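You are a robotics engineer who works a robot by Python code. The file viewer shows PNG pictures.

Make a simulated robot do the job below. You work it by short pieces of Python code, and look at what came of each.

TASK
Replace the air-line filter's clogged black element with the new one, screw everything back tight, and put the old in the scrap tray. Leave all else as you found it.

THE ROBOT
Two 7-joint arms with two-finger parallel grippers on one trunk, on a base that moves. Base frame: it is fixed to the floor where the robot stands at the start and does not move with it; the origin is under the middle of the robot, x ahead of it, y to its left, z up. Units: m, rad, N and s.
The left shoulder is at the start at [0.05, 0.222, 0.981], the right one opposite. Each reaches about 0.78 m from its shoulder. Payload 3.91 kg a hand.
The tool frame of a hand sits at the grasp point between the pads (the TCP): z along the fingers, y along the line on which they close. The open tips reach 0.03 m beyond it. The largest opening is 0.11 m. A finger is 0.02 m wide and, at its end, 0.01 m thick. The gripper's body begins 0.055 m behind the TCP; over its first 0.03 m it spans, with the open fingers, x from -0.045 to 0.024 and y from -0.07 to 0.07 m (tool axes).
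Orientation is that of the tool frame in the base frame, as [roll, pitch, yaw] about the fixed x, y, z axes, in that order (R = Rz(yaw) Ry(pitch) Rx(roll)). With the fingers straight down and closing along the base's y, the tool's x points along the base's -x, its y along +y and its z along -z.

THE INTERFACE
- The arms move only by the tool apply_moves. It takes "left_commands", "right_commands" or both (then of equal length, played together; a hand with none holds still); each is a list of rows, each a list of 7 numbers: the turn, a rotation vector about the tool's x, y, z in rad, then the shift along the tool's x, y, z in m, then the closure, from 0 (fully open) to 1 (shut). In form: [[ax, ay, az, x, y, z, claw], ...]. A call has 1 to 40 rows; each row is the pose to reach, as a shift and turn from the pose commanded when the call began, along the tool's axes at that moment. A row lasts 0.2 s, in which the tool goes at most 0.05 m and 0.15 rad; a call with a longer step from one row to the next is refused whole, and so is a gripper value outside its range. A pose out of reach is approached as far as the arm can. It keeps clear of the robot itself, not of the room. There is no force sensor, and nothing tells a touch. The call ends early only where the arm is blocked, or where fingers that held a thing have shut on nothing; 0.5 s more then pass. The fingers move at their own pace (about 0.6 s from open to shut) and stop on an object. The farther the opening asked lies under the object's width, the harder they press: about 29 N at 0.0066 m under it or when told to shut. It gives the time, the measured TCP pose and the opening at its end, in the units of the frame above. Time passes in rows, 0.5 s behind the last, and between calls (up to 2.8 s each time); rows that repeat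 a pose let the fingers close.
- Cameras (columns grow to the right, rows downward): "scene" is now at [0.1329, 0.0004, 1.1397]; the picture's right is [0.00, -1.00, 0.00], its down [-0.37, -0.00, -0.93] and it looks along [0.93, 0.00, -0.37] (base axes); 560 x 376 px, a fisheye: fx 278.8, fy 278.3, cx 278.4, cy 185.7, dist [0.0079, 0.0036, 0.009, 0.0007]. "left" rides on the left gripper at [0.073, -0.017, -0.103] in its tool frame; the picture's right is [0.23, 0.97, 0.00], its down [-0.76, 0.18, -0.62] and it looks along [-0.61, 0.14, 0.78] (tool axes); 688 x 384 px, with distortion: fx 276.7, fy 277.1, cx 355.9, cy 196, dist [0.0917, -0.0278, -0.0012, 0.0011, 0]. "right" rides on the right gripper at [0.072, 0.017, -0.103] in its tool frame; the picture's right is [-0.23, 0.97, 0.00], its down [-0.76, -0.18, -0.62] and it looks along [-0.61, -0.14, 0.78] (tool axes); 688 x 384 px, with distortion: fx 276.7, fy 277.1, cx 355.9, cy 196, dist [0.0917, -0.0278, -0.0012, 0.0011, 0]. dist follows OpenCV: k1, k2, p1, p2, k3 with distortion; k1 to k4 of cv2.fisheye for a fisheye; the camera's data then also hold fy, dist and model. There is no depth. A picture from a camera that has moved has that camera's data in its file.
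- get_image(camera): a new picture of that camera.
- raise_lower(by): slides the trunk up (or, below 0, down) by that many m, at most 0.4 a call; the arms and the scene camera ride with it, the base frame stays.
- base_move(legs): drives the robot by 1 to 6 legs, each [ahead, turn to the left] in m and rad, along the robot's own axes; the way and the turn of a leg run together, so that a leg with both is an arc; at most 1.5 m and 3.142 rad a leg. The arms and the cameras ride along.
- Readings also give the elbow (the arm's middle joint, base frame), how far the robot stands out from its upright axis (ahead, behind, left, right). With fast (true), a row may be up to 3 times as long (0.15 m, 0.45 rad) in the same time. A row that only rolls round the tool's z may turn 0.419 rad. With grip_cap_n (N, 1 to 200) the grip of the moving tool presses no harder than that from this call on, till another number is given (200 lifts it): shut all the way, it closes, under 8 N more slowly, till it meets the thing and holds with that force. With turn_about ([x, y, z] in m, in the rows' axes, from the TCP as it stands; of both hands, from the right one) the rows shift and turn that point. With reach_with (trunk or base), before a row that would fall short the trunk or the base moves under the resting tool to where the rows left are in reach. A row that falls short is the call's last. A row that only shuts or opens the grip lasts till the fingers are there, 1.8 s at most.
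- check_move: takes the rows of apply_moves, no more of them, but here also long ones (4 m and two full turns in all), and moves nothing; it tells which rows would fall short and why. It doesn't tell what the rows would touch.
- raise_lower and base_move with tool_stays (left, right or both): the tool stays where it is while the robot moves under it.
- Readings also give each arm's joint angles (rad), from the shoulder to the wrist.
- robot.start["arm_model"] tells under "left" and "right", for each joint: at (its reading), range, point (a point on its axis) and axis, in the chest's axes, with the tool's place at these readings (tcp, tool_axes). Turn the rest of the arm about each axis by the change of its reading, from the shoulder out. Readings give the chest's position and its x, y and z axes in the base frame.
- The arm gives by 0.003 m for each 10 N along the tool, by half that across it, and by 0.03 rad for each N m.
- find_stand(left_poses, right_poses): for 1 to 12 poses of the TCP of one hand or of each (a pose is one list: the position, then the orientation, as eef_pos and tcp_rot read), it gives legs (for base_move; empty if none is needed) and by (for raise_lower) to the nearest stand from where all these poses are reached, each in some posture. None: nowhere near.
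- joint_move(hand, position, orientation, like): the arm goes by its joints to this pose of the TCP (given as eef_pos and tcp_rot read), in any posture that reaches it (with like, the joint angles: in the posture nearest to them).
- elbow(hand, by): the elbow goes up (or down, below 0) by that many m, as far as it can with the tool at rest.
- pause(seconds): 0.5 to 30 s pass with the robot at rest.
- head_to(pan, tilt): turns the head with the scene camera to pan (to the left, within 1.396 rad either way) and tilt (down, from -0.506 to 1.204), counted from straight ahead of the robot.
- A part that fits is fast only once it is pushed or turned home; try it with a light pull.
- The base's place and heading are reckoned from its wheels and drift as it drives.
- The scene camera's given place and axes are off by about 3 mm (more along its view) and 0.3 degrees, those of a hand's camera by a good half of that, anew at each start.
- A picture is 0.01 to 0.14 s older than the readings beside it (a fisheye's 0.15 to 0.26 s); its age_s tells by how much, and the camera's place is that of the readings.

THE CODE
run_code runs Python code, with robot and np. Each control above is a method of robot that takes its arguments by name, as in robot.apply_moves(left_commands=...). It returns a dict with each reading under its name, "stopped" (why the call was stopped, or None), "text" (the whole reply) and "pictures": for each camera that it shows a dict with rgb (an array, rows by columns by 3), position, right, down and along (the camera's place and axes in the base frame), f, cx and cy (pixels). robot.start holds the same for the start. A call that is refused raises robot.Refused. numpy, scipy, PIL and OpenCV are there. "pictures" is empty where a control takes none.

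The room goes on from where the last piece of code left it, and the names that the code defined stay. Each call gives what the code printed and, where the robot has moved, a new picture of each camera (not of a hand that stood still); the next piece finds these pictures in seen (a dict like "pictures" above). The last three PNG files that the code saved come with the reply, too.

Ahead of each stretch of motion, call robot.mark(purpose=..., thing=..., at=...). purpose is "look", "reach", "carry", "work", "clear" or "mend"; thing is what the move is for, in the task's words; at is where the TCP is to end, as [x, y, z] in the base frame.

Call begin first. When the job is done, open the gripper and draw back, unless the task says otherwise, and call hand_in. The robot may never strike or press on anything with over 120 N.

Request:
begin()

```text
The code runs in /workdir/runs/start0.
time: 0.0
left_eef_pos: [0.3775, 0.1456, 1.1485]
left_tcp_rot: [3.141, 0.001, -3.139]
left_grip_width: 0.11
left_joint angles: [2.534, 0.464, -1.792, 1.293, -0.78, 2.011, -2.225]
left_elbow: [0.2098, 0.338, 1.2056]
right_eef_pos: [0.3256, -0.1015, 1.1958]
right_tcp_rot: [-3.141, 0.001, 3.141]
right_grip_width: 0.1098
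right_joint angles: [2.772, 0.311, -1.972, 1.211, -0.513, 2.011, -2.234]
right_elbow: [0.1622, -0.2963, 1.2452]
trunk travel left (down, up): [-0.223, 0.259]
robot x, y, heading: [0.0011, 0.0015, -0.003]
stands out: [0.425, 0.293, 0.407, 0.369]
chest position: [0.0001, -0.001, 0.9814]
chest axes: [[1.0, 0.0, 0.0], [0.0, 1.0, 0.0], [0.0, 0.0, 1.0]]
head pan, tilt: [0.005, 0.377]
at 0 s; pictures: scene, right, left
```

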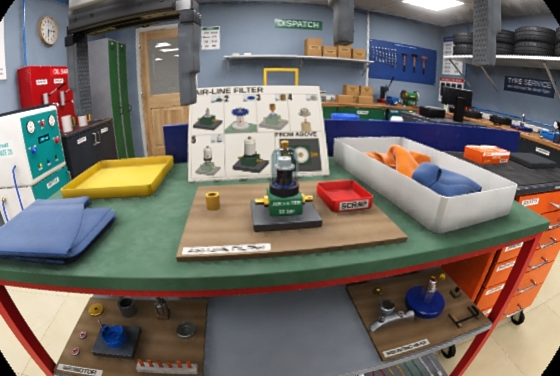

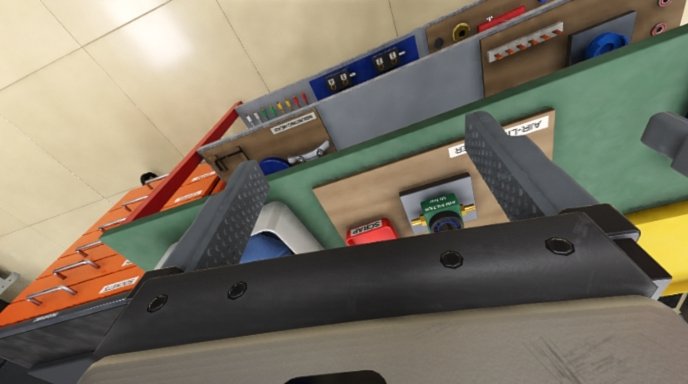

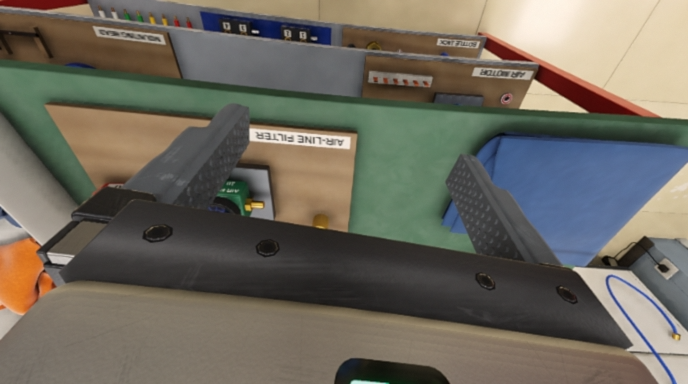

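```python
from PIL import Image
import cv2
print(robot.start.keys())
p=robot.start['pictures']
print(p.keys()); 
for k,v in p['scene'].items():
    if k!='rgb': print(k,v)
im=p['scene']['rgb']
Image.fromarray(im[70:270,170:400]).resize((1380,1200),Image.LANCZOS).save('a.png')
print(robot.start['arm_model'])
```

```text
dict_keys(['stopped', 'text', 'time', 'left_eef_pos', 'left_tcp_rot', 'left_grip_width', 'left_joint angles', 'left_elbow', 'right_eef_pos', 'right_tcp_rot', 'right_grip_width', 'right_joint angles', 'right_elbow', 'trunk travel left (down, up)', 'robot x, y, heading', 'stands out', 'chest position', 'chest axes', 'head pan, tilt', 'pictures', 'arm_model'])
dict_keys(['scene', 'right', 'left'])
position [1.3290e-01 4.0000e-04 1.1397e+00]
right [ 0.0045 -1.      0.    ]
down [-0.3682 -0.0017 -0.9298]
along [ 0.9298  0.0042 -0.3682]
f 278.8
cx 278.4
cy 185.7
fy 278.3
dist [0.0079 0.0036 0.009  0.0007]
model fisheye
age_s 0.17
{'left': {'at': [2.53457, 0.46356, -1.79158, 1.29329, -0.78069, 2.00992, -2.22564], 'range': [[-1.15192, 2.96706], [-0.40143, 2.56563], [-2.56563, 2.56563], [0.03491, 2.51327], [-2.86234, 2.86234], [-2.00713, 2.00713], [-3.00197, 3.00197]], 'point': [[0.05, 0.1578, 0.0], [0.05, 0.2222, 0.0], [0.0956, 0.2622, 0.0656], [0.2104, 0.3378, 0.2233], [0.2688, 0.2851, 0.2754], [0.3769, 0.1447, 0.3588], [0.3769, 0.1447, 0.3038]], 'axis': [[0.0, -1.0, 0.0], [-0.8213, 0.0, 0.5705], [-0.5103, -0.4471, -0.7347], [0.7455, 0.1959, -0.637], [-0.5521, 0.7169, -0.4257], [0.7923, 0.6101, -0.0002], [-0.0002, 0.0006, 1.0]], 'slides': [False, False, False, False, False, False, False], 'tcp': [0.3769, 0.1446, 0.1688], 'tool_axes': [[-1.0, -0.0013, -0.0002], [-0.0013, 1.0, -0.0006], [0.0002, -0.0006, -1.0]]}, 'right': {'at': [2.77176, 0.31102, -1.9724, 1.21108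, -0.51295, 2.00992, -2.23472], 'range': [[-1.15192, 2.96706], [-0.40143, 2.56563], [-2.56563, 2.56563], [0.03491, 2.51327], [-2.86234, 2.86234], [-2.00713, 2.00713], [-3.00197, 3.00197]], 'point': [[0.05, -0.1578, 0.0], [0.05, -0.2222, 0.0], [0.0807, -0.2496, 0.0793], [0.1617, -0.2958, 0.2666], [0.2163, -0.242, 0.3216], [0.3255, -0.1025, 0.4051], [0.3255, -0.1024, 0.3501]], 'axis': [[0.0, -1.0, 0.0], [0.9324, 0.0, -0.3615], [0.3441, -0.306, 0.8877], [-0.815, 0.3721, 0.4442], [0.5575, 0.7125, 0.426], [-0.7876, 0.6162, 0.0003], [0.0003, 0.0009, -1.0]], 'slides': [False, False, False, False, False, False, False], 'tcp': [0.3255, -0.1023, 0.2151], 'tool_axes': [[-1.0, 0.0, -0.0003], [0.0, 1.0, 0.0009], [0.0003, 0.0009, -1.0]]}}
at 0 s; pictures: a.png
```

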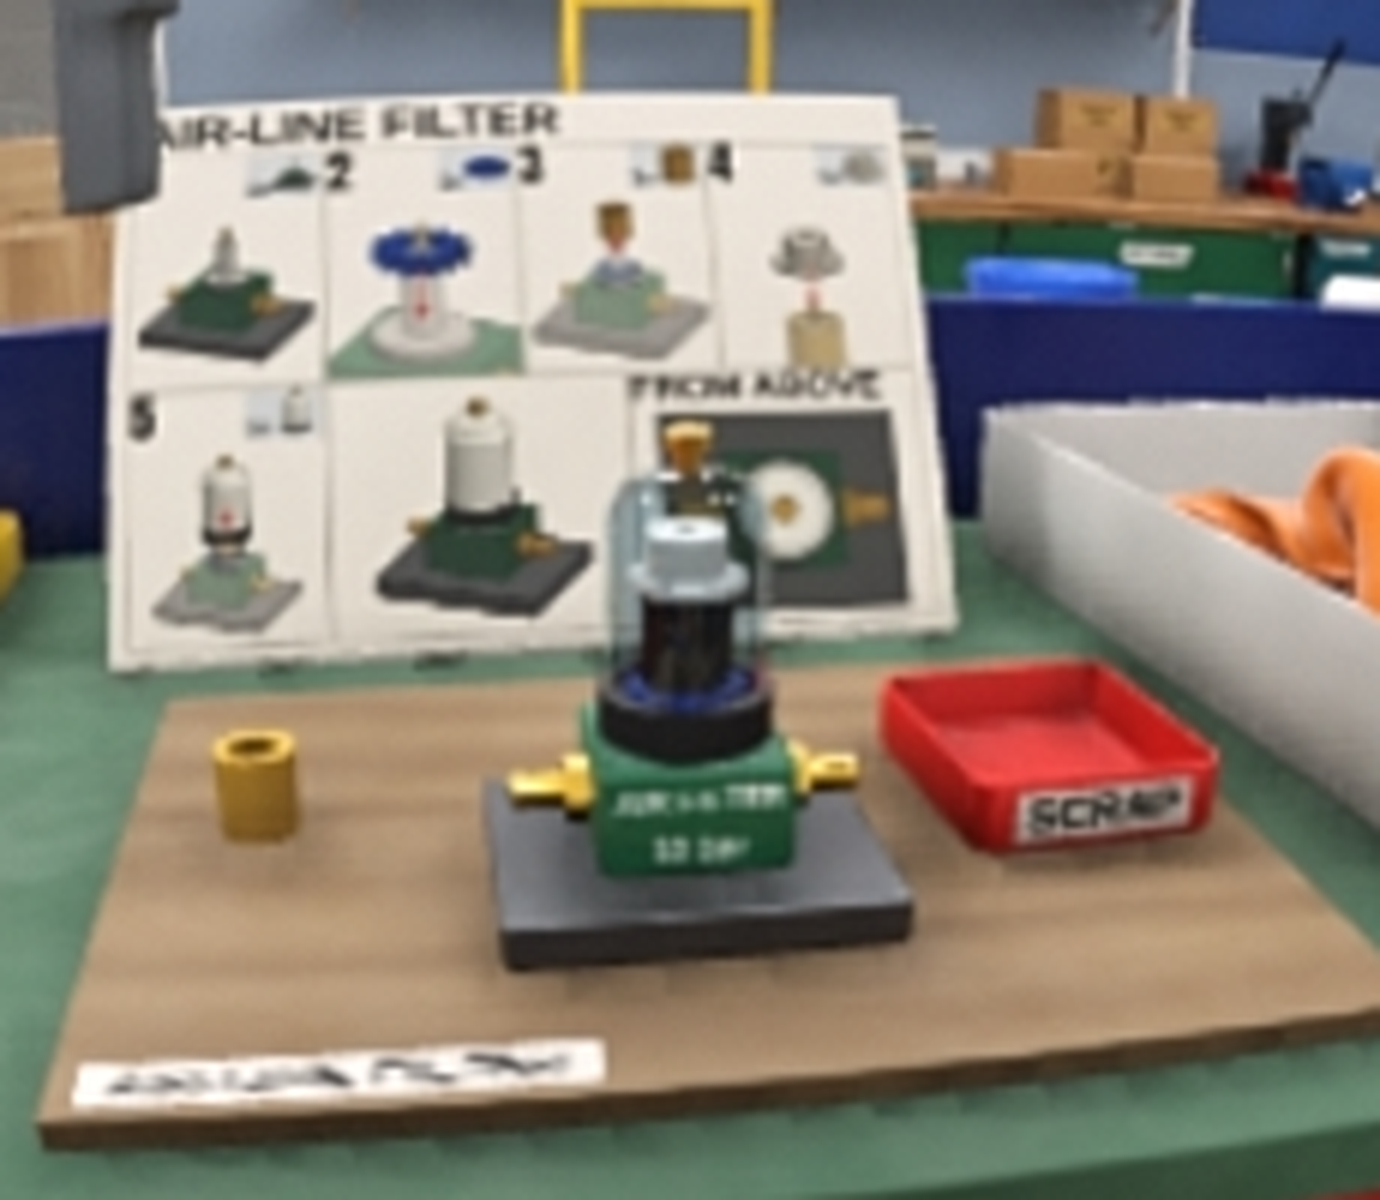

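```python
from scipy.spatial.transform import Rotation as Rot
from scipy.optimize import least_squares
np.set_printoptions(precision=4,suppress=True)
def K_(c): return np.array([[c['f'],0,c['cx']],[0,c.get('fy',c['f']),c['cy']],[0,0,1.]])
def Rc(c): return np.array([c['right'],c['down'],c['along']],float)
def ray(c,uv):
    pt=np.array(uv,float).reshape(-1,1,2)
    if c['model']=='fisheye': n=cv2.fisheye.undistortPoints(pt,K_(c),np.array(c['dist'],float))
    else: n=cv2.undistortPointsIter(pt,K_(c),np.array(c['dist'],float),None,None,(3,100,1e-9))
    n=n.reshape(2); d=np.array([n[0],n[1],1])@Rc(c)
    return np.array(c['position'],float),d/np.linalg.norm(d)
def proj(c,P):
    P=np.array(P,float).reshape(-1,3); q=(P-np.array(c['position']))@Rc(c).T
    if c['model']=='fisheye': u,_=cv2.fisheye.projectPoints(q.reshape(-1,1,3),np.zeros(3),np.zeros(3),K_(c),np.array(c['dist'],float))
    else: u,_=cv2.projectPoints(q,np.zeros(3),np.zeros(3),K_(c),np.array(c['dist'],float))
    return u.reshape(-1,2)
def onz(c,uv,z):
    o,d=ray(c,uv); return o+d*(z-o[2])/d[2]
def tri(*obs):
    A=np.zeros((3,3));b=np.zeros(3)
    for c,uv in obs:
        o,d=ray(c,uv);M=np.eye(3)-np.outer(d,d);A+=M;b+=M@o
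    P=np.linalg.solve(A,b)
    return P,[np.round(proj(c,P)[0]-np.array(uv),1) for c,uv in obs]
def crop(c,x0,y0,x1,y1,s,name,grid=10,pts=None):
    im=c['rgb'] if isinstance(c,dict) else c
    a=np.array(Image.fromarray(im[y0:y1,x0:x1]).resize(((x1-x0)*s,(y1-y0)*s),Image.BICUBIC)).copy()
    if grid:
        for x in range((x0//grid+1)*grid,x1,grid):
            X=int((x-x0+.5)*s);cv2.line(a,(X,0),(X,10),(255,0,255),1);cv2.putText(a,str(x),(X-12,22),0,.4,(255,0,255),1)
            for y in range((y0//grid+1)*grid,y1,grid):
                cv2.circle(a,(X,int((y-y0+.5)*s)),1,(255,0,255),-1)
        for y in range((y0//grid+1)*grid,y1,grid):
            Y=int((y-y0+.5)*s);cv2.line(a,(0,Y),(10,Y),(255,0,255),1);cv2.putText(a,str(y),(12,Y+4),0,.4,(255,0,255),1)
    if pts is not None:
        for u in proj(c,pts):
            if np.all(np.abs(u)<5000): cv2.circle(a,(int((u[0]-x0+.5)*s),int((u[1]-y0+.5)*s)),1,(0,255,255),-1)
    Image.fromarray(a).save(name)
P0=robot.start['pictures']
crop(P0['scene'],235,125,335,240,11,'a.png')
crop(P0['right'],300,90,570,260,5,'b.png')
crop(P0['left'],30,90,370,250,4,'c.png',grid=20)
```

```text
at 0 s; pictures: a.png, b.png, c.png
```

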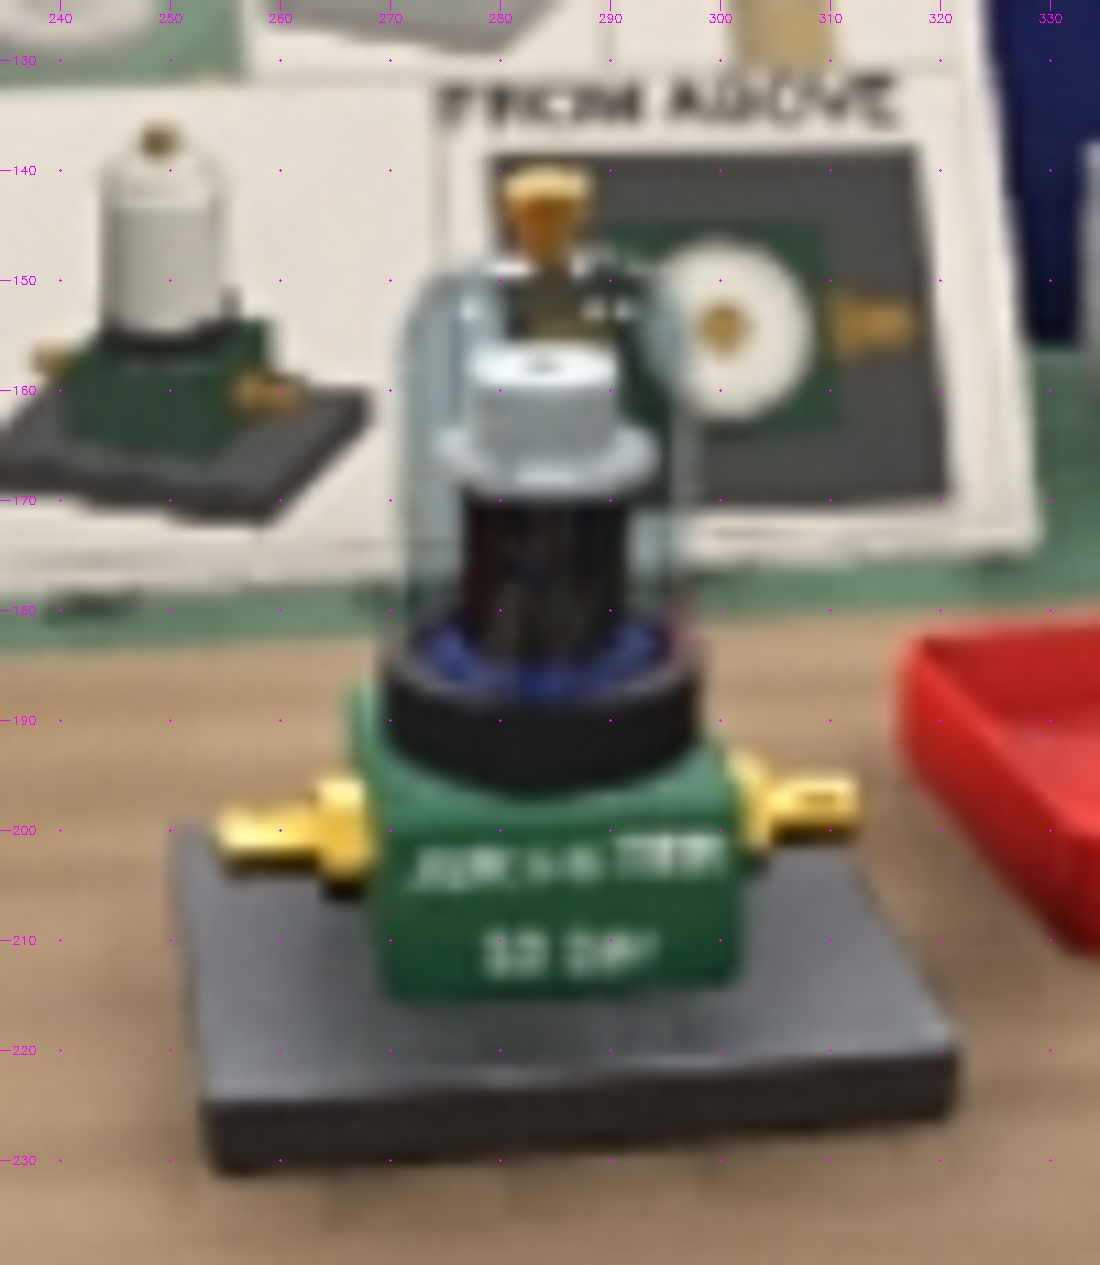

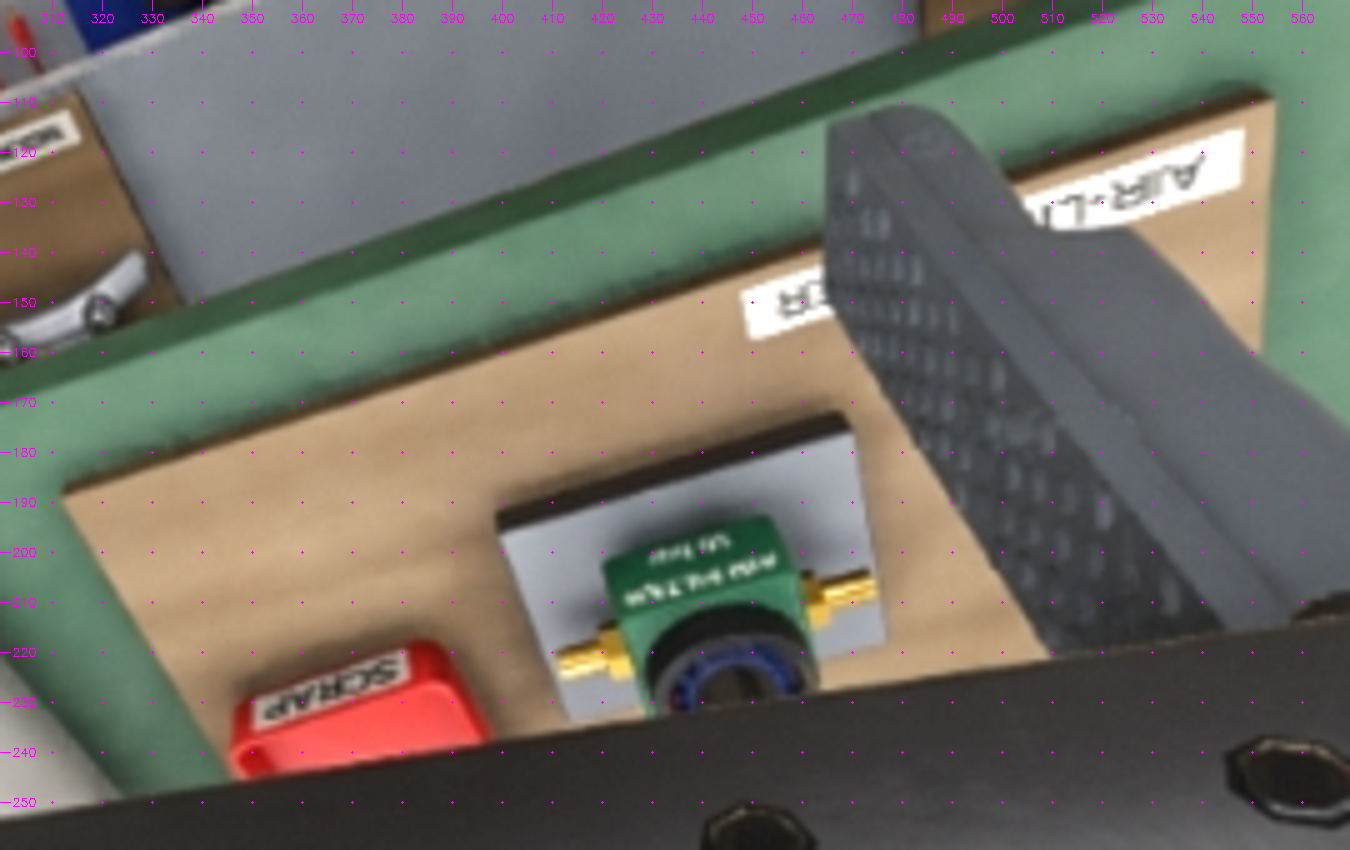

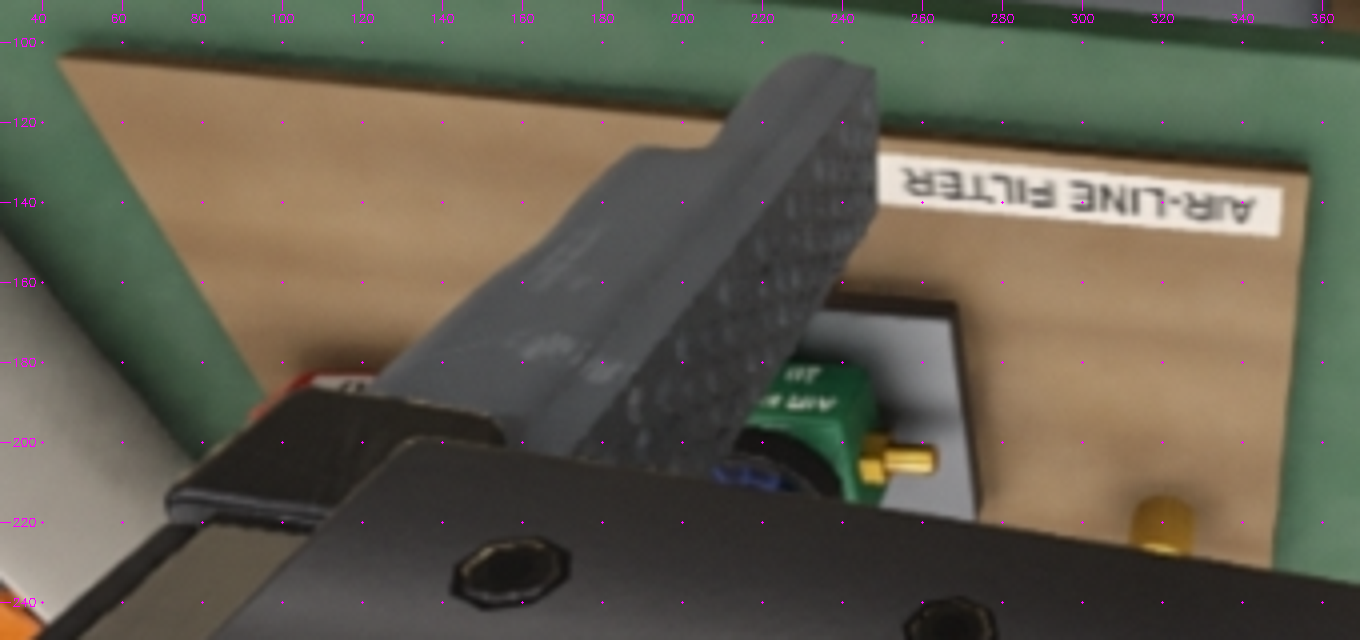

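```python
S,Rr,L=P0['scene'],P0['right'],P0['left']
crop(S,170,170,290,270,10,'a.png')
crop(S,295,170,415,270,10,'b.png')
print('board FL',tri((S,(176.3,257)),(Rr,(554.3,109.5)),(L,(356.5,132.5))))
print('board FR',tri((S,(407,236.5)),(Rr,(312,189)),(L,(44,104))))
print('plate FL',tri((S,(253,224.5)),(Rr,(470,175.5)),(L,(267.3,169.3))))
print('plate FR',tri((S,(321.7,219.7)),(Rr,(399.3,196))))
print('nipple L',tri((S,(254.3,201)),(Rr,(474.7,206.5)),(L,(263.5,204.5))))
print('nipple R',tri((S,(312.7,197.5)),(Rr,(411,222.5))))
```

```text
board FL (array([0.4855, 0.1701, 0.8726]), [array([-0.4,  0.6]), array([ 1.1, -1.9]), array([-1.8,  2.2])])
board FR (array([ 0.5453, -0.2396,  0.8731]), [array([0.3, 0.5]), array([ 0.6, -0.7]), array([-1.4,  1.3])])
plate FL (array([0.5694, 0.0479, 0.8894]), [array([0.2, 1. ]), array([ 1.2, -0.9]), array([-1.6,  1.6])])
plate FR (array([ 0.5881, -0.0794,  0.8907]), [array([0.5, 0.2]), array([0.5, 0.1])])
nipple L (array([0.6234, 0.0495, 0.9116]), [array([-0. ,  0.8]), array([ 0.7, -1. ]), array([-1.4,  1.7])])
nipple R (array([ 0.639 , -0.0667,  0.9137]), [array([0.4, 0.2]), array([0.5, 0.1])])
at 0 s; pictures: a.png, b.png
```

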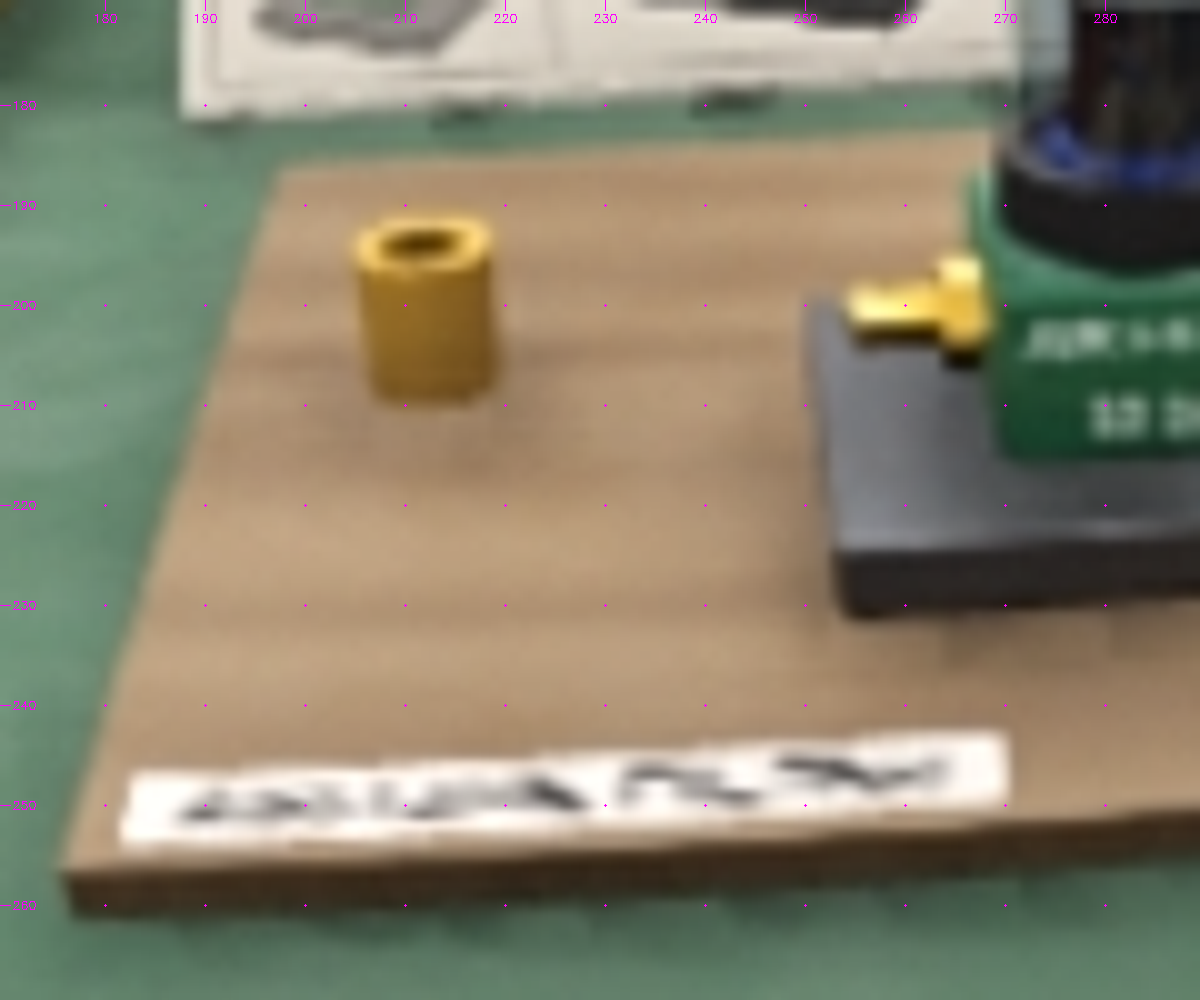

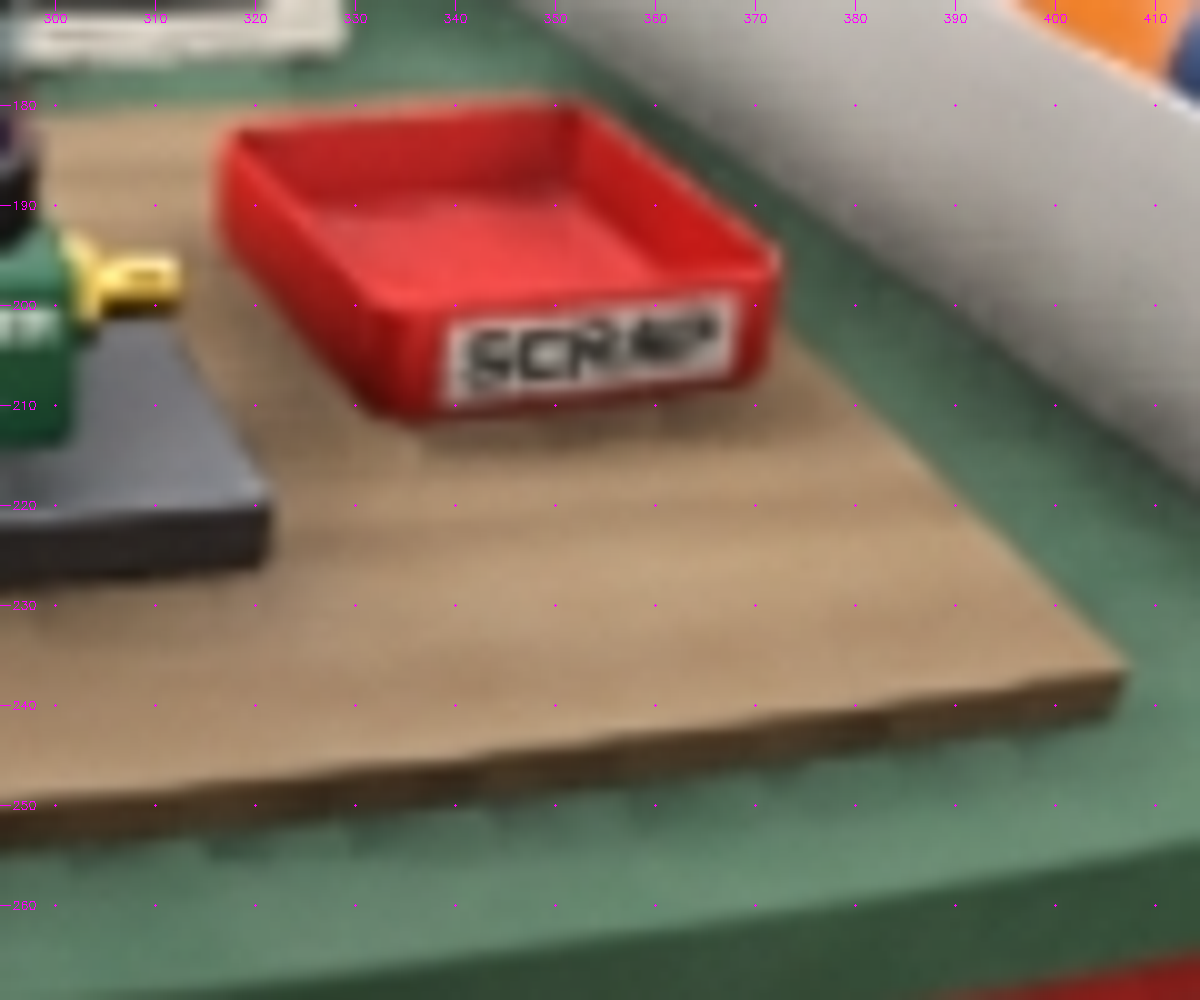

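```python
def onx(c,uv,x):
    o,d=ray(c,uv); return o+d*(x-o[0])/d[0]
for n,uv in dict(draintop=(284.2,141),domeTop=(284.2,148.5),shoulder=(284,156),knobtop=(283.9,158),flange=(284,165.3),collartop=(283.7,183),elbot=(284,182.5)).items(): print(n,onx(S,uv,0.631))
for n,(a,b,v) in dict(drain=(280.3,288.2,141),bowl=(270.7,297.6,160),knob=(277.3,290.6,158),flange=(274,294,165),el=(276.6,291.4,172),collar=(269,298.4,185)).items(): print(n,onx(S,(a,v),.631)-onx(S,(b,v),.631))
print('new', onz(S,(212.7,210),.873), onz(S,(205.8,207),.873),onz(S,(219,207),.873))
print('new L',onz(L,(320,214),.873))
print('newtop',onx(S,(211.7,193.8),0.645))
for uv in [(317,182.5),(352,179.3),(372.5,196),(332,200.5)]: print('tray',onz(S,uv,.897))
print(onz(S,(333,211.7),.873))
print('board back',onz(S,(197,186),.873))
print('card',onz(S,(188,181.5),.863),onz(S,(329,174.5),.863))
import inspect
print([m for m in dir(robot) if not m.startswith('_')])
for hand in ['left','right']:
  for yaw in [0,np.pi]:
    ps=[[0.631,-0.009,z,np.pi,0,yaw] for z in (0.96,1.0,1.12)]+[[0.645,0.14,0.9,np.pi,0,yaw]]*(hand=='left')+[[0.69,-0.17,0.9,np.pi,0,yaw]]*(hand=='right')
    print(hand,yaw,robot.find_stand(**{hand+'_poses':ps})['text'])
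```

```text
draintop [ 0.631  -0.0079  1.0302]
domeTop [ 0.631 -0.008  1.016]
shoulder [ 0.631  -0.0077  1.0017]
knobtop [ 0.631  -0.0075  0.9978]
flange [ 0.631  -0.0078  0.9836]
collartop [ 0.631  -0.0075  0.948 ]
elbot [ 0.631  -0.0081  0.9491]
drain [ 0.      0.0144 -0.    ]
bowl [ 0.      0.05   -0.0001]
knob [ 0.      0.0247 -0.0001]
flange [ 0.      0.0374 -0.0001]
el [ 0.      0.0279 -0.0001]
collar [ 0.      0.0565 -0.0001]
new [0.6626 0.1451 0.873 ] [0.6769 0.1642 0.873 ] [0.6778 0.134  0.873 ]
new L [0.6548 0.1438 0.873 ]
newtop [0.645  0.1388 0.9189]
tray [ 0.7675 -0.0913  0.897 ]
tray [ 0.7914 -0.186   0.897 ]
tray [ 0.684  -0.2078  0.897 ]
tray [ 0.6614 -0.1102  0.897 ]
[ 0.6563 -0.1135  0.873 ]
board back [0.8032 0.2204 0.873 ]
card [0.8637 0.2664 0.863 ] [ 0.9249 -0.1498  0.863 ]
['Refused', 'start']
left 0 legs: [[0.0, -0.464], [0.1677, 0.0], [0.0, 0.464]]
by: 0.2
left 3.141592653589793 legs: [[0.0, -0.464], [0.1677, 0.0], [0.0, 0.464]]
by: 0.2
right 0 legs: [[0.0, 0.464], [0.1677, 0.0], [0.0, -0.202]]
by: 0.1
right 3.141592653589793 legs: [[0.0, 0.464], [0.1677, 0.0], [0.0, -0.202]]
by: 0.1
at 0 s; pictures: scene
```

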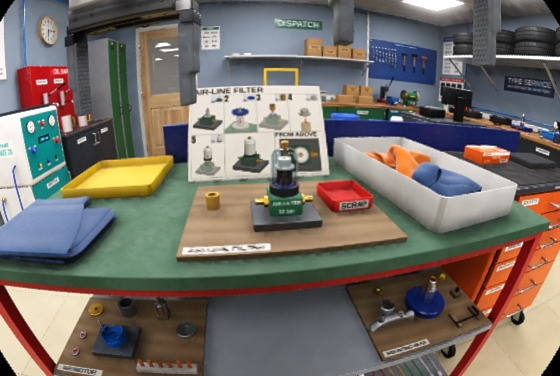

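```python
for uv in [(50,272),(150,279),(280,278),(400,261),(500,238)]: print('edge',onz(S,uv,.863))
for uv in [(300,170),(420,130.5),(530,92)]: print('edgeR',onz(Rr,uv,.863))
AM=robot.start['arm_model']
def fk(hand,q):
    m=AM[hand]; R=np.eye(3); t=np.zeros(3); pts=[]
    for i in range(7):
        a=np.array(m['axis'][i]);a/=np.linalg.norm(a);p=np.array(m['point'][i])
        pts.append(R@p+t)
        Ri=Rot.from_rotvec(a*(q[i]-m['at'][i])).as_matrix()
        t=R@(p-Ri@p)+t; R=R@Ri
    return R@np.array(m['tcp'])+t, R@np.array(m['tool_axes']).T, pts
def Rdown(yaw): return Rot.from_euler('xyz',[np.pi,0,yaw]).as_matrix()
def ikdown(hand,pc,n=12,seed=0):
    rg=np.array(AM[hand]['range']); rs=np.random.RandomState(seed); out=[]
    for k in range(n):
        q0=np.clip(np.array(AM[hand]['at']),rg[:,0]+.01,rg[:,1]-.01) if k==0 else rs.uniform(rg[:,0],rg[:,1])
        def f(q):
            p,R,_=fk(hand,q); return np.r_[p-pc,0.3*(R[:,2]-[0,0,-1]),1e-4*(q-q0)]
        r=least_squares(f,q0,bounds=(rg[:,0],rg[:,1]),max_nfev=60)
        if np.linalg.norm(r.fun[:6])<1e-3: out.append(r.x)
    return out
for dx in (0.12,0.17):
  for dz in (0.1,0.15,0.2,0.25):
    for P in ([0.631,-0.009,1.12],[0.631,-0.009,0.99],[0.72,-0.15,0.91],[0.67,0.148,0.905]):
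        hand='left' if P[1]>0.1 else 'right'
        o=ikdown(hand,np.array(P)-[dx,0,0.9814+dz],n=2)
        print(dx,dz,P,[np.round(x,2) for x in o[:1]], [np.round(Rot.from_matrix(fk(hand,x)[1]).as_euler('xyz')[2],2) for x in o[:1]])
```

```text
edge [0.4158 0.4044 0.863 ]
edge [0.4374 0.2007 0.863 ]
edge [ 0.4559 -0.0005  0.863 ]
edge [ 0.4866 -0.2033  0.863 ]
edge [ 0.5277 -0.4744  0.863 ]
edgeR [ 0.5064 -0.2521  0.863 ]
edgeR [ 0.4783 -0.0281  0.863 ]
edgeR [0.4559 0.1352 0.863 ]
0.12 0.1 [0.631, -0.009, 1.12] [array([ 2.25, -0.08, -2.15,  0.78, -0.68,  1.69, -2.23])] [np.float64(2.94)]
0.12 0.1 [0.631, -0.009, 0.99] [array([ 2.12,  0.02, -2.18,  1.12, -0.81,  1.36, -2.23])] [np.float64(3.08)]
0.12 0.1 [0.72, -0.15, 0.91] [array([ 1.85,  0.18, -2.25,  0.8 , -0.92,  1.35, -2.23])] [np.float64(2.69)]
0.12 0.1 [0.67, 0.148, 0.905] [array([ 1.87,  0.38, -2.06,  1.2 , -1.17,  1.33, -2.23])] [np.float64(-2.93)]
0.12 0.15 [0.631, -0.009, 1.12] [array([ 2.22, -0.02, -2.16,  0.96, -0.71,  1.55, -2.23])] [np.float64(3.0)]
0.12 0.15 [0.631, -0.009, 0.99] [array([ 2.04,  0.02, -2.21,  1.17, -0.86,  1.26, -2.23])] [np.float64(3.11)]
0.12 0.15 [0.72, -0.15, 0.91] [array([ 1.75,  0.18, -2.23,  0.79, -0.98,  1.28, -2.23])] [np.float64(2.7)]
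0.12 0.15 [0.67, 0.148, 0.905] [array([ 1.77,  0.38, -2.07,  1.19, -1.23,  1.25, -2.23])] [np.float64(-2.94)]
0.12 0.2 [0.631, -0.009, 1.12] [array([ 2.16,  0.01, -2.18,  1.07, -0.76,  1.42, -2.23])] [np.float64(3.05)]
0.12 0.2 [0.631, -0.009, 0.99] [array([ 1.94,  0.03, -2.21,  1.19, -0.95,  1.19, -2.23])] [np.float64(-3.14)]
0.12 0.2 [0.72, -0.15, 0.91] [array([ 1.65,  0.16, -2.23,  0.74, -1.01,  1.21, -2.23])] [np.float64(2.68)]
0.12 0.2 [0.67, 0.148, 0.905] [array([ 1.68,  0.35, -2.1 ,  1.15, -1.26,  1.17, -2.2 ])] [np.float64(-2.91)]
0.12 0.25 [0.631, -0.009, 1.12] [array([ 2.09,  0.02, -2.2 ,  1.14, -0.82,  1.32, -2.23])] [np.float64(3.09)]
0.12 0.25 [0.631, -0.009, 0.99] [array([ 1.84,  0.01, -2.24,  1.17, -1.01,  1.11, -2.23])] [np.float64(-3.12)]
0.12 0.25 [0.72, -0.15, 0.91] [array([ 1.52,  0.11, -2.23,  0.62, -1.03,  1.16, -2.23])] [np.float64(2.64)]
0.12 0.25 [0.67, 0.148, 0.905] [array([ 1.56,  0.32, -2.09,  1.07, -1.32,  1.11, -2.23])] [np.float64(-2.92)]
0.17 0.1 [0.631, -0.009, 1.12] [array([ 2.37,  0.05, -2.09,  1.13, -0.67,  1.59, -2.23])] [np.float64(3.1)]
0.17 0.1 [0.631, -0.009, 0.99] [array([ 2.21,  0.1 , -2.15,  1.4 , -0.83,  1.28, -2.23])] [np.float64(-3.06)]
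0.17 0.1 [0.72, -0.15, 0.91] [array([ 1.95,  0.34, -2.22,  1.2 , -1.03,  1.26, -2.23])] [np.float64(2.89)]
0.17 0.1 [0.67, 0.148, 0.905] [array([ 1.92,  0.5 , -2.06,  1.5 , -1.23,  1.3 , -2.23])] [np.float64(-3.1)]
0.17 0.15 [0.631, -0.009, 1.12] [array([ 2.32,  0.08, -2.11,  1.26, -0.72,  1.46, -2.23])] [np.float64(-3.13)]
0.17 0.15 [0.631, -0.009, 0.99] [array([ 2.11,  0.1 , -2.16,  1.45, -0.92,  1.19, -2.23])] [np.float64(-3.0)]
0.17 0.15 [0.72, -0.15, 0.91] [array([ 1.87,  0.33, -2.25,  1.2 , -1.06,  1.17, -2.23])] [np.float64(2.9)]
0.17 0.15 [0.67, 0.148, 0.905] [array([ 1.83,  0.49, -2.08,  1.49, -1.3 ,  1.21, -2.23])] [np.float64(-3.12)]
0.17 0.2 [0.631, -0.009, 1.12] [array([ 2.25,  0.1 , -2.13,  1.36, -0.79,  1.35, -2.23])] [np.float64(-3.08)]
0.17 0.2 [0.631, -0.009, 0.99] [array([ 2.02,  0.09, -2.2 ,  1.46, -1.  ,  1.1 , -2.23])] [np.float64(-2.96)]
0.17 0.2 [0.72, -0.15, 0.91] [array([ 1.75,  0.32, -2.22,  1.16, -1.14,  1.11, -2.23])] [np.float64(2.92)]
0.17 0.2 [0.67, 0.148, 0.905] [array([ 1.72,  0.47, -2.09,  1.45, -1.37,  1.14, -2.23])] [np.float64(-3.13)]
0.17 0.25 [0.631, -0.009, 1.12] [array([ 2.17,  0.1 , -2.16,  1.42, -0.86,  1.24, -2.23])] [np.float64(-3.04)]
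0.17 0.25 [0.631, -0.009, 0.99] [array([ 1.92,  0.07, -2.24,  1.44, -1.07,  1.03, -2.23])] [np.float64(-2.93)]
0.17 0.25 [0.72, -0.15, 0.91] [array([ 1.64,  0.29, -2.25,  1.09, -1.16,  1.04, -2.23])] [np.float64(2.9)]
0.17 0.25 [0.67, 0.148, 0.905] [array([ 1.61,  0.44, -2.12,  1.39, -1.42,  1.06, -2.23])] [np.float64(-3.12)]
at 0 s; pictures: none, as the robot has not moved
```

```python
pi=np.pi
lp=[[0.631,-0.009,z,pi,0,pi] for z in (0.96,1.09)]+[[0.672,0.148,0.905,pi,0,pi],[0.56,0.12,0.93,pi,0,pi]]
rp=[[0.631,-0.009,z,pi,0,pi] for z in (0.96,1.07)]+[[0.72,-0.15,0.915,pi,0,pi],[0.59,-0.16,0.92,pi,0,pi]]
print(robot.find_stand(left_poses=lp,right_poses=rp)['text'])
# shelves' front edges
crop(L,330,0,688,140,4,'a.png',grid=20)
crop(Rr,180,0,540,200,4,'b.png',grid=20)
crop(S,0,260,560,376,3,'c.png',grid=20)
```

```text
legs: [[0.15, 0.0]]
by: 0.2
at 0 s; pictures: scene, a.png, b.png, c.png
```

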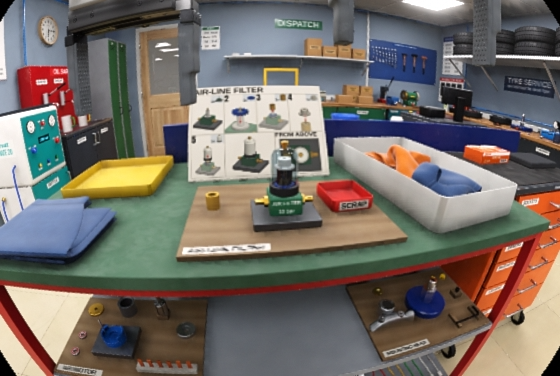

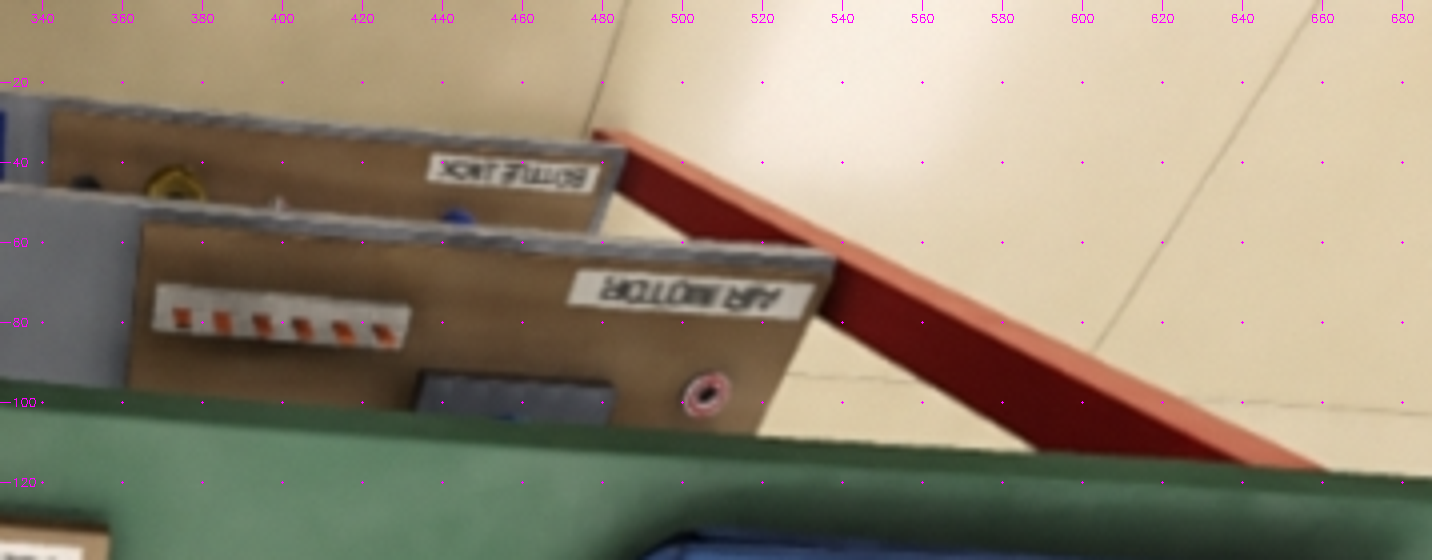

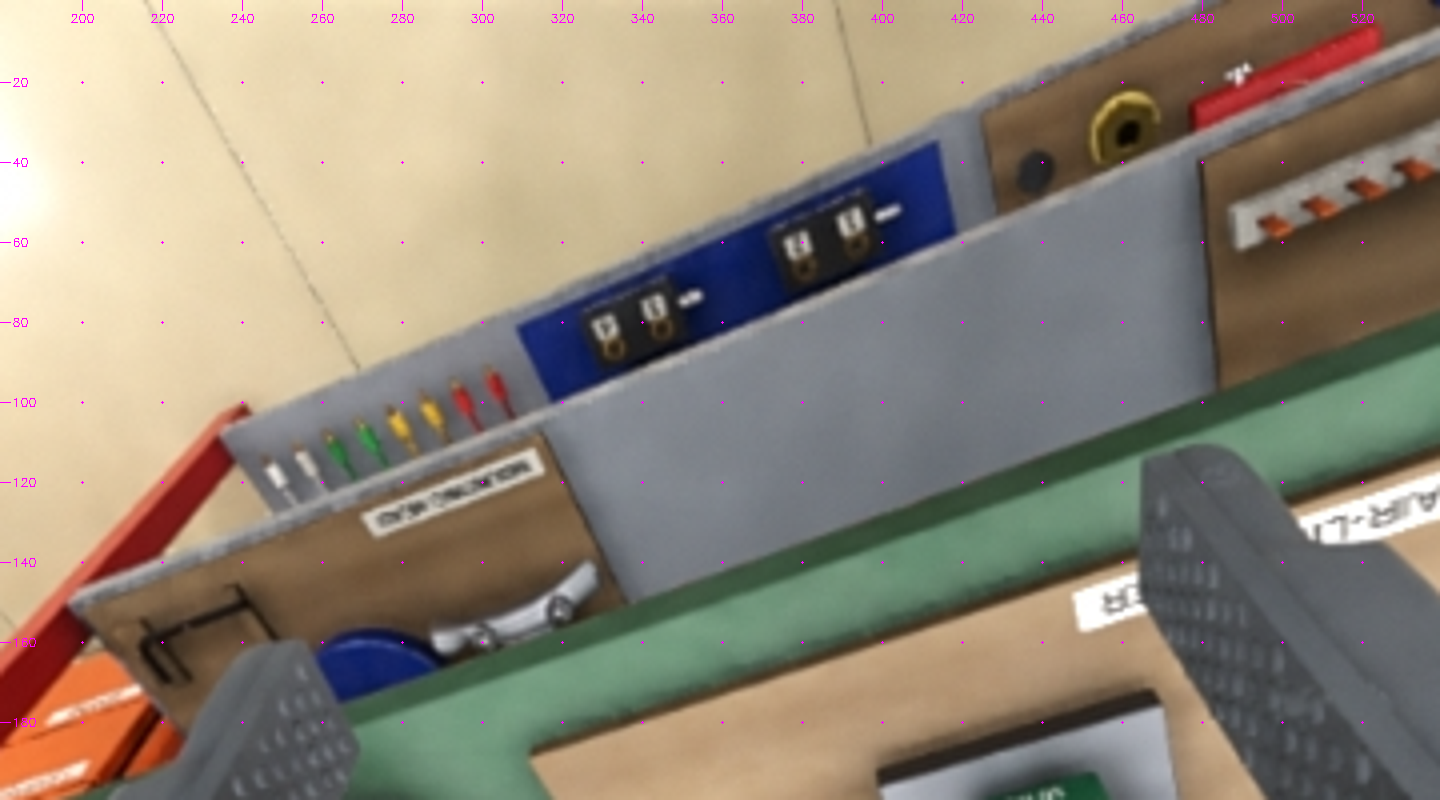

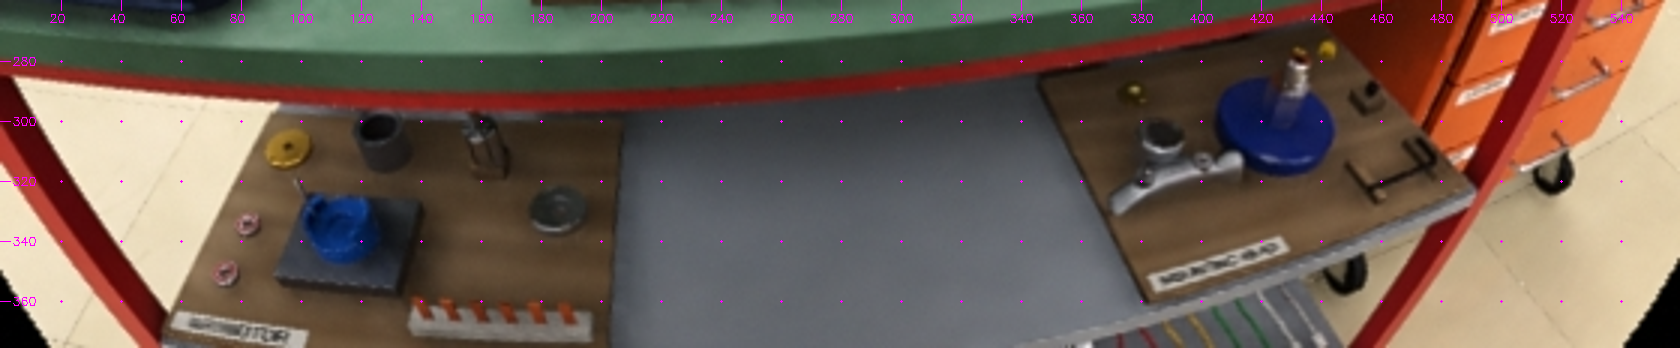

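```python
robot.mark(purpose='reach',thing='air-line filter',at=[0.527,0.146,1.30])
r=robot.raise_lower(by=0.15)
S1=robot.get_image(camera='scene')['pictures']['scene']
r=robot.base_move(legs=[[0.15,0.0]])
print(r['text'])
r=robot.head_to(pan=0,tilt=0.68)
print(r['text'])
```

```text
time: 4.0
left_eef_pos: [0.5268, 0.1448, 1.2991]
left_tcp_rot: [3.141, 0.001, -3.139]
left_grip_width: 0.11
left_joint angles: [2.538, 0.463, -1.796, 1.293, -0.778, 2.009, -2.227]
left_elbow: [0.3574, 0.337, 1.3554]
right_eef_pos: [0.4749, -0.1027, 1.3464]
right_tcp_rot: [-3.141, 0.001, 3.141]
right_grip_width: 0.1098
right_joint angles: [2.77, 0.312, -1.969, 1.211, -0.515, 2.011, -2.232]
right_elbow: [0.3106, -0.2961, 1.3986]
trunk travel left (down, up): [-0.373, 0.109]
robot x, y, heading: [0.1484, -0.0018, -0.004]
stands out: [0.425, 0.293, 0.407, 0.369]
chest position: [0.1481, -0.0004, 1.1314]
chest axes: [[1.0, 0.0007, -0.0004], [-0.0007, 1.0, 0.0], [0.0004, 0.0, 1.0]]
head pan, tilt: [0.005, 0.377]
time: 5.2
left_eef_pos: [0.5269, 0.1449, 1.2993]
left_tcp_rot: [3.141, 0.001, -3.139]
left_grip_width: 0.11
left_joint angles: [2.538, 0.463, -1.796, 1.292, -0.778, 2.009, -2.227]
left_elbow: [0.3577, 0.3389, 1.3567]
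right_eef_pos: [0.4751, -0.1029, 1.3467]
right_tcp_rot: [3.14, 0.001, 3.141]
right_grip_width: 0.1098
right_joint angles: [2.77, 0.312, -1.969, 1.211, -0.515, 2.011, -2.232]
right_elbow: [0.3106, -0.2961, 1.3986]
trunk travel left (down, up): [-0.373, 0.109]
robot x, y, heading: [0.1475, 0.0013, -0.003]
stands out: [0.425, 0.293, 0.407, 0.369]
chest position: [0.1483, -0.0004, 1.1314]
chest axes: [[1.0, 0.0007, 0.0], [-0.0007, 1.0, 0.0], [0.0, 0.0, 1.0]]
head pan, tilt: [0.0, 0.682]
at 5 s; pictures: scene, right, left
```

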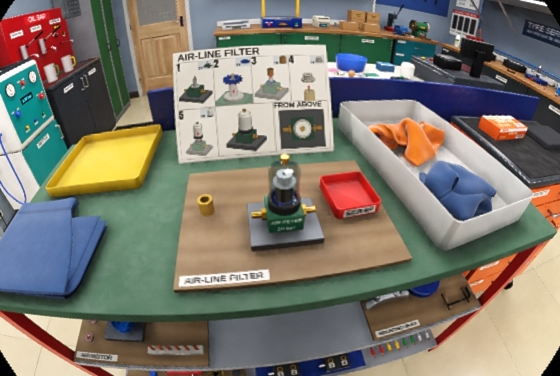

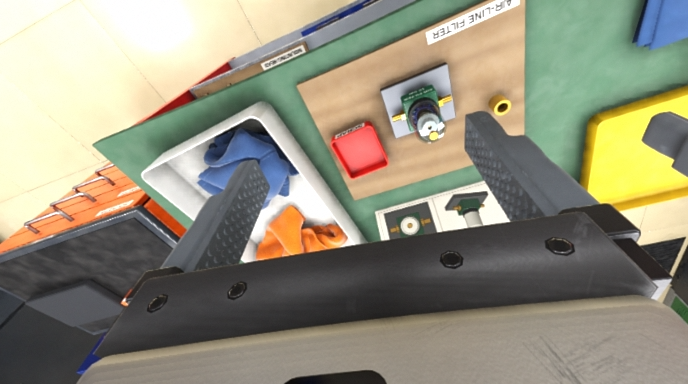

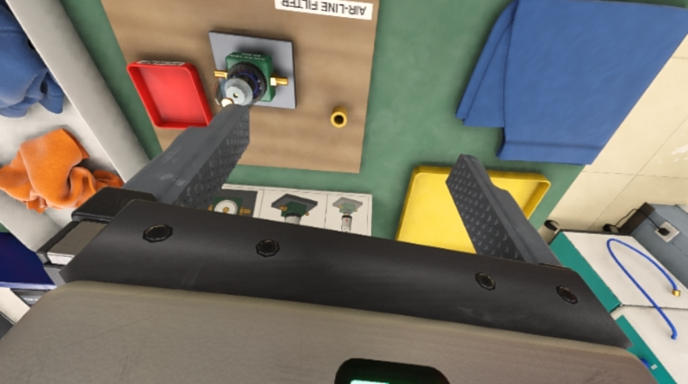

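```python
P1=dict(seen)
crop(P1['scene'],185,145,335,260,9,'a.png')
crop(P1['right'],375,55,525,155,9,'b.png')
crop(P1['left'],205,25,355,135,9,'c.png')
```

```text
at 5 s; pictures: a.png, b.png, c.png
```

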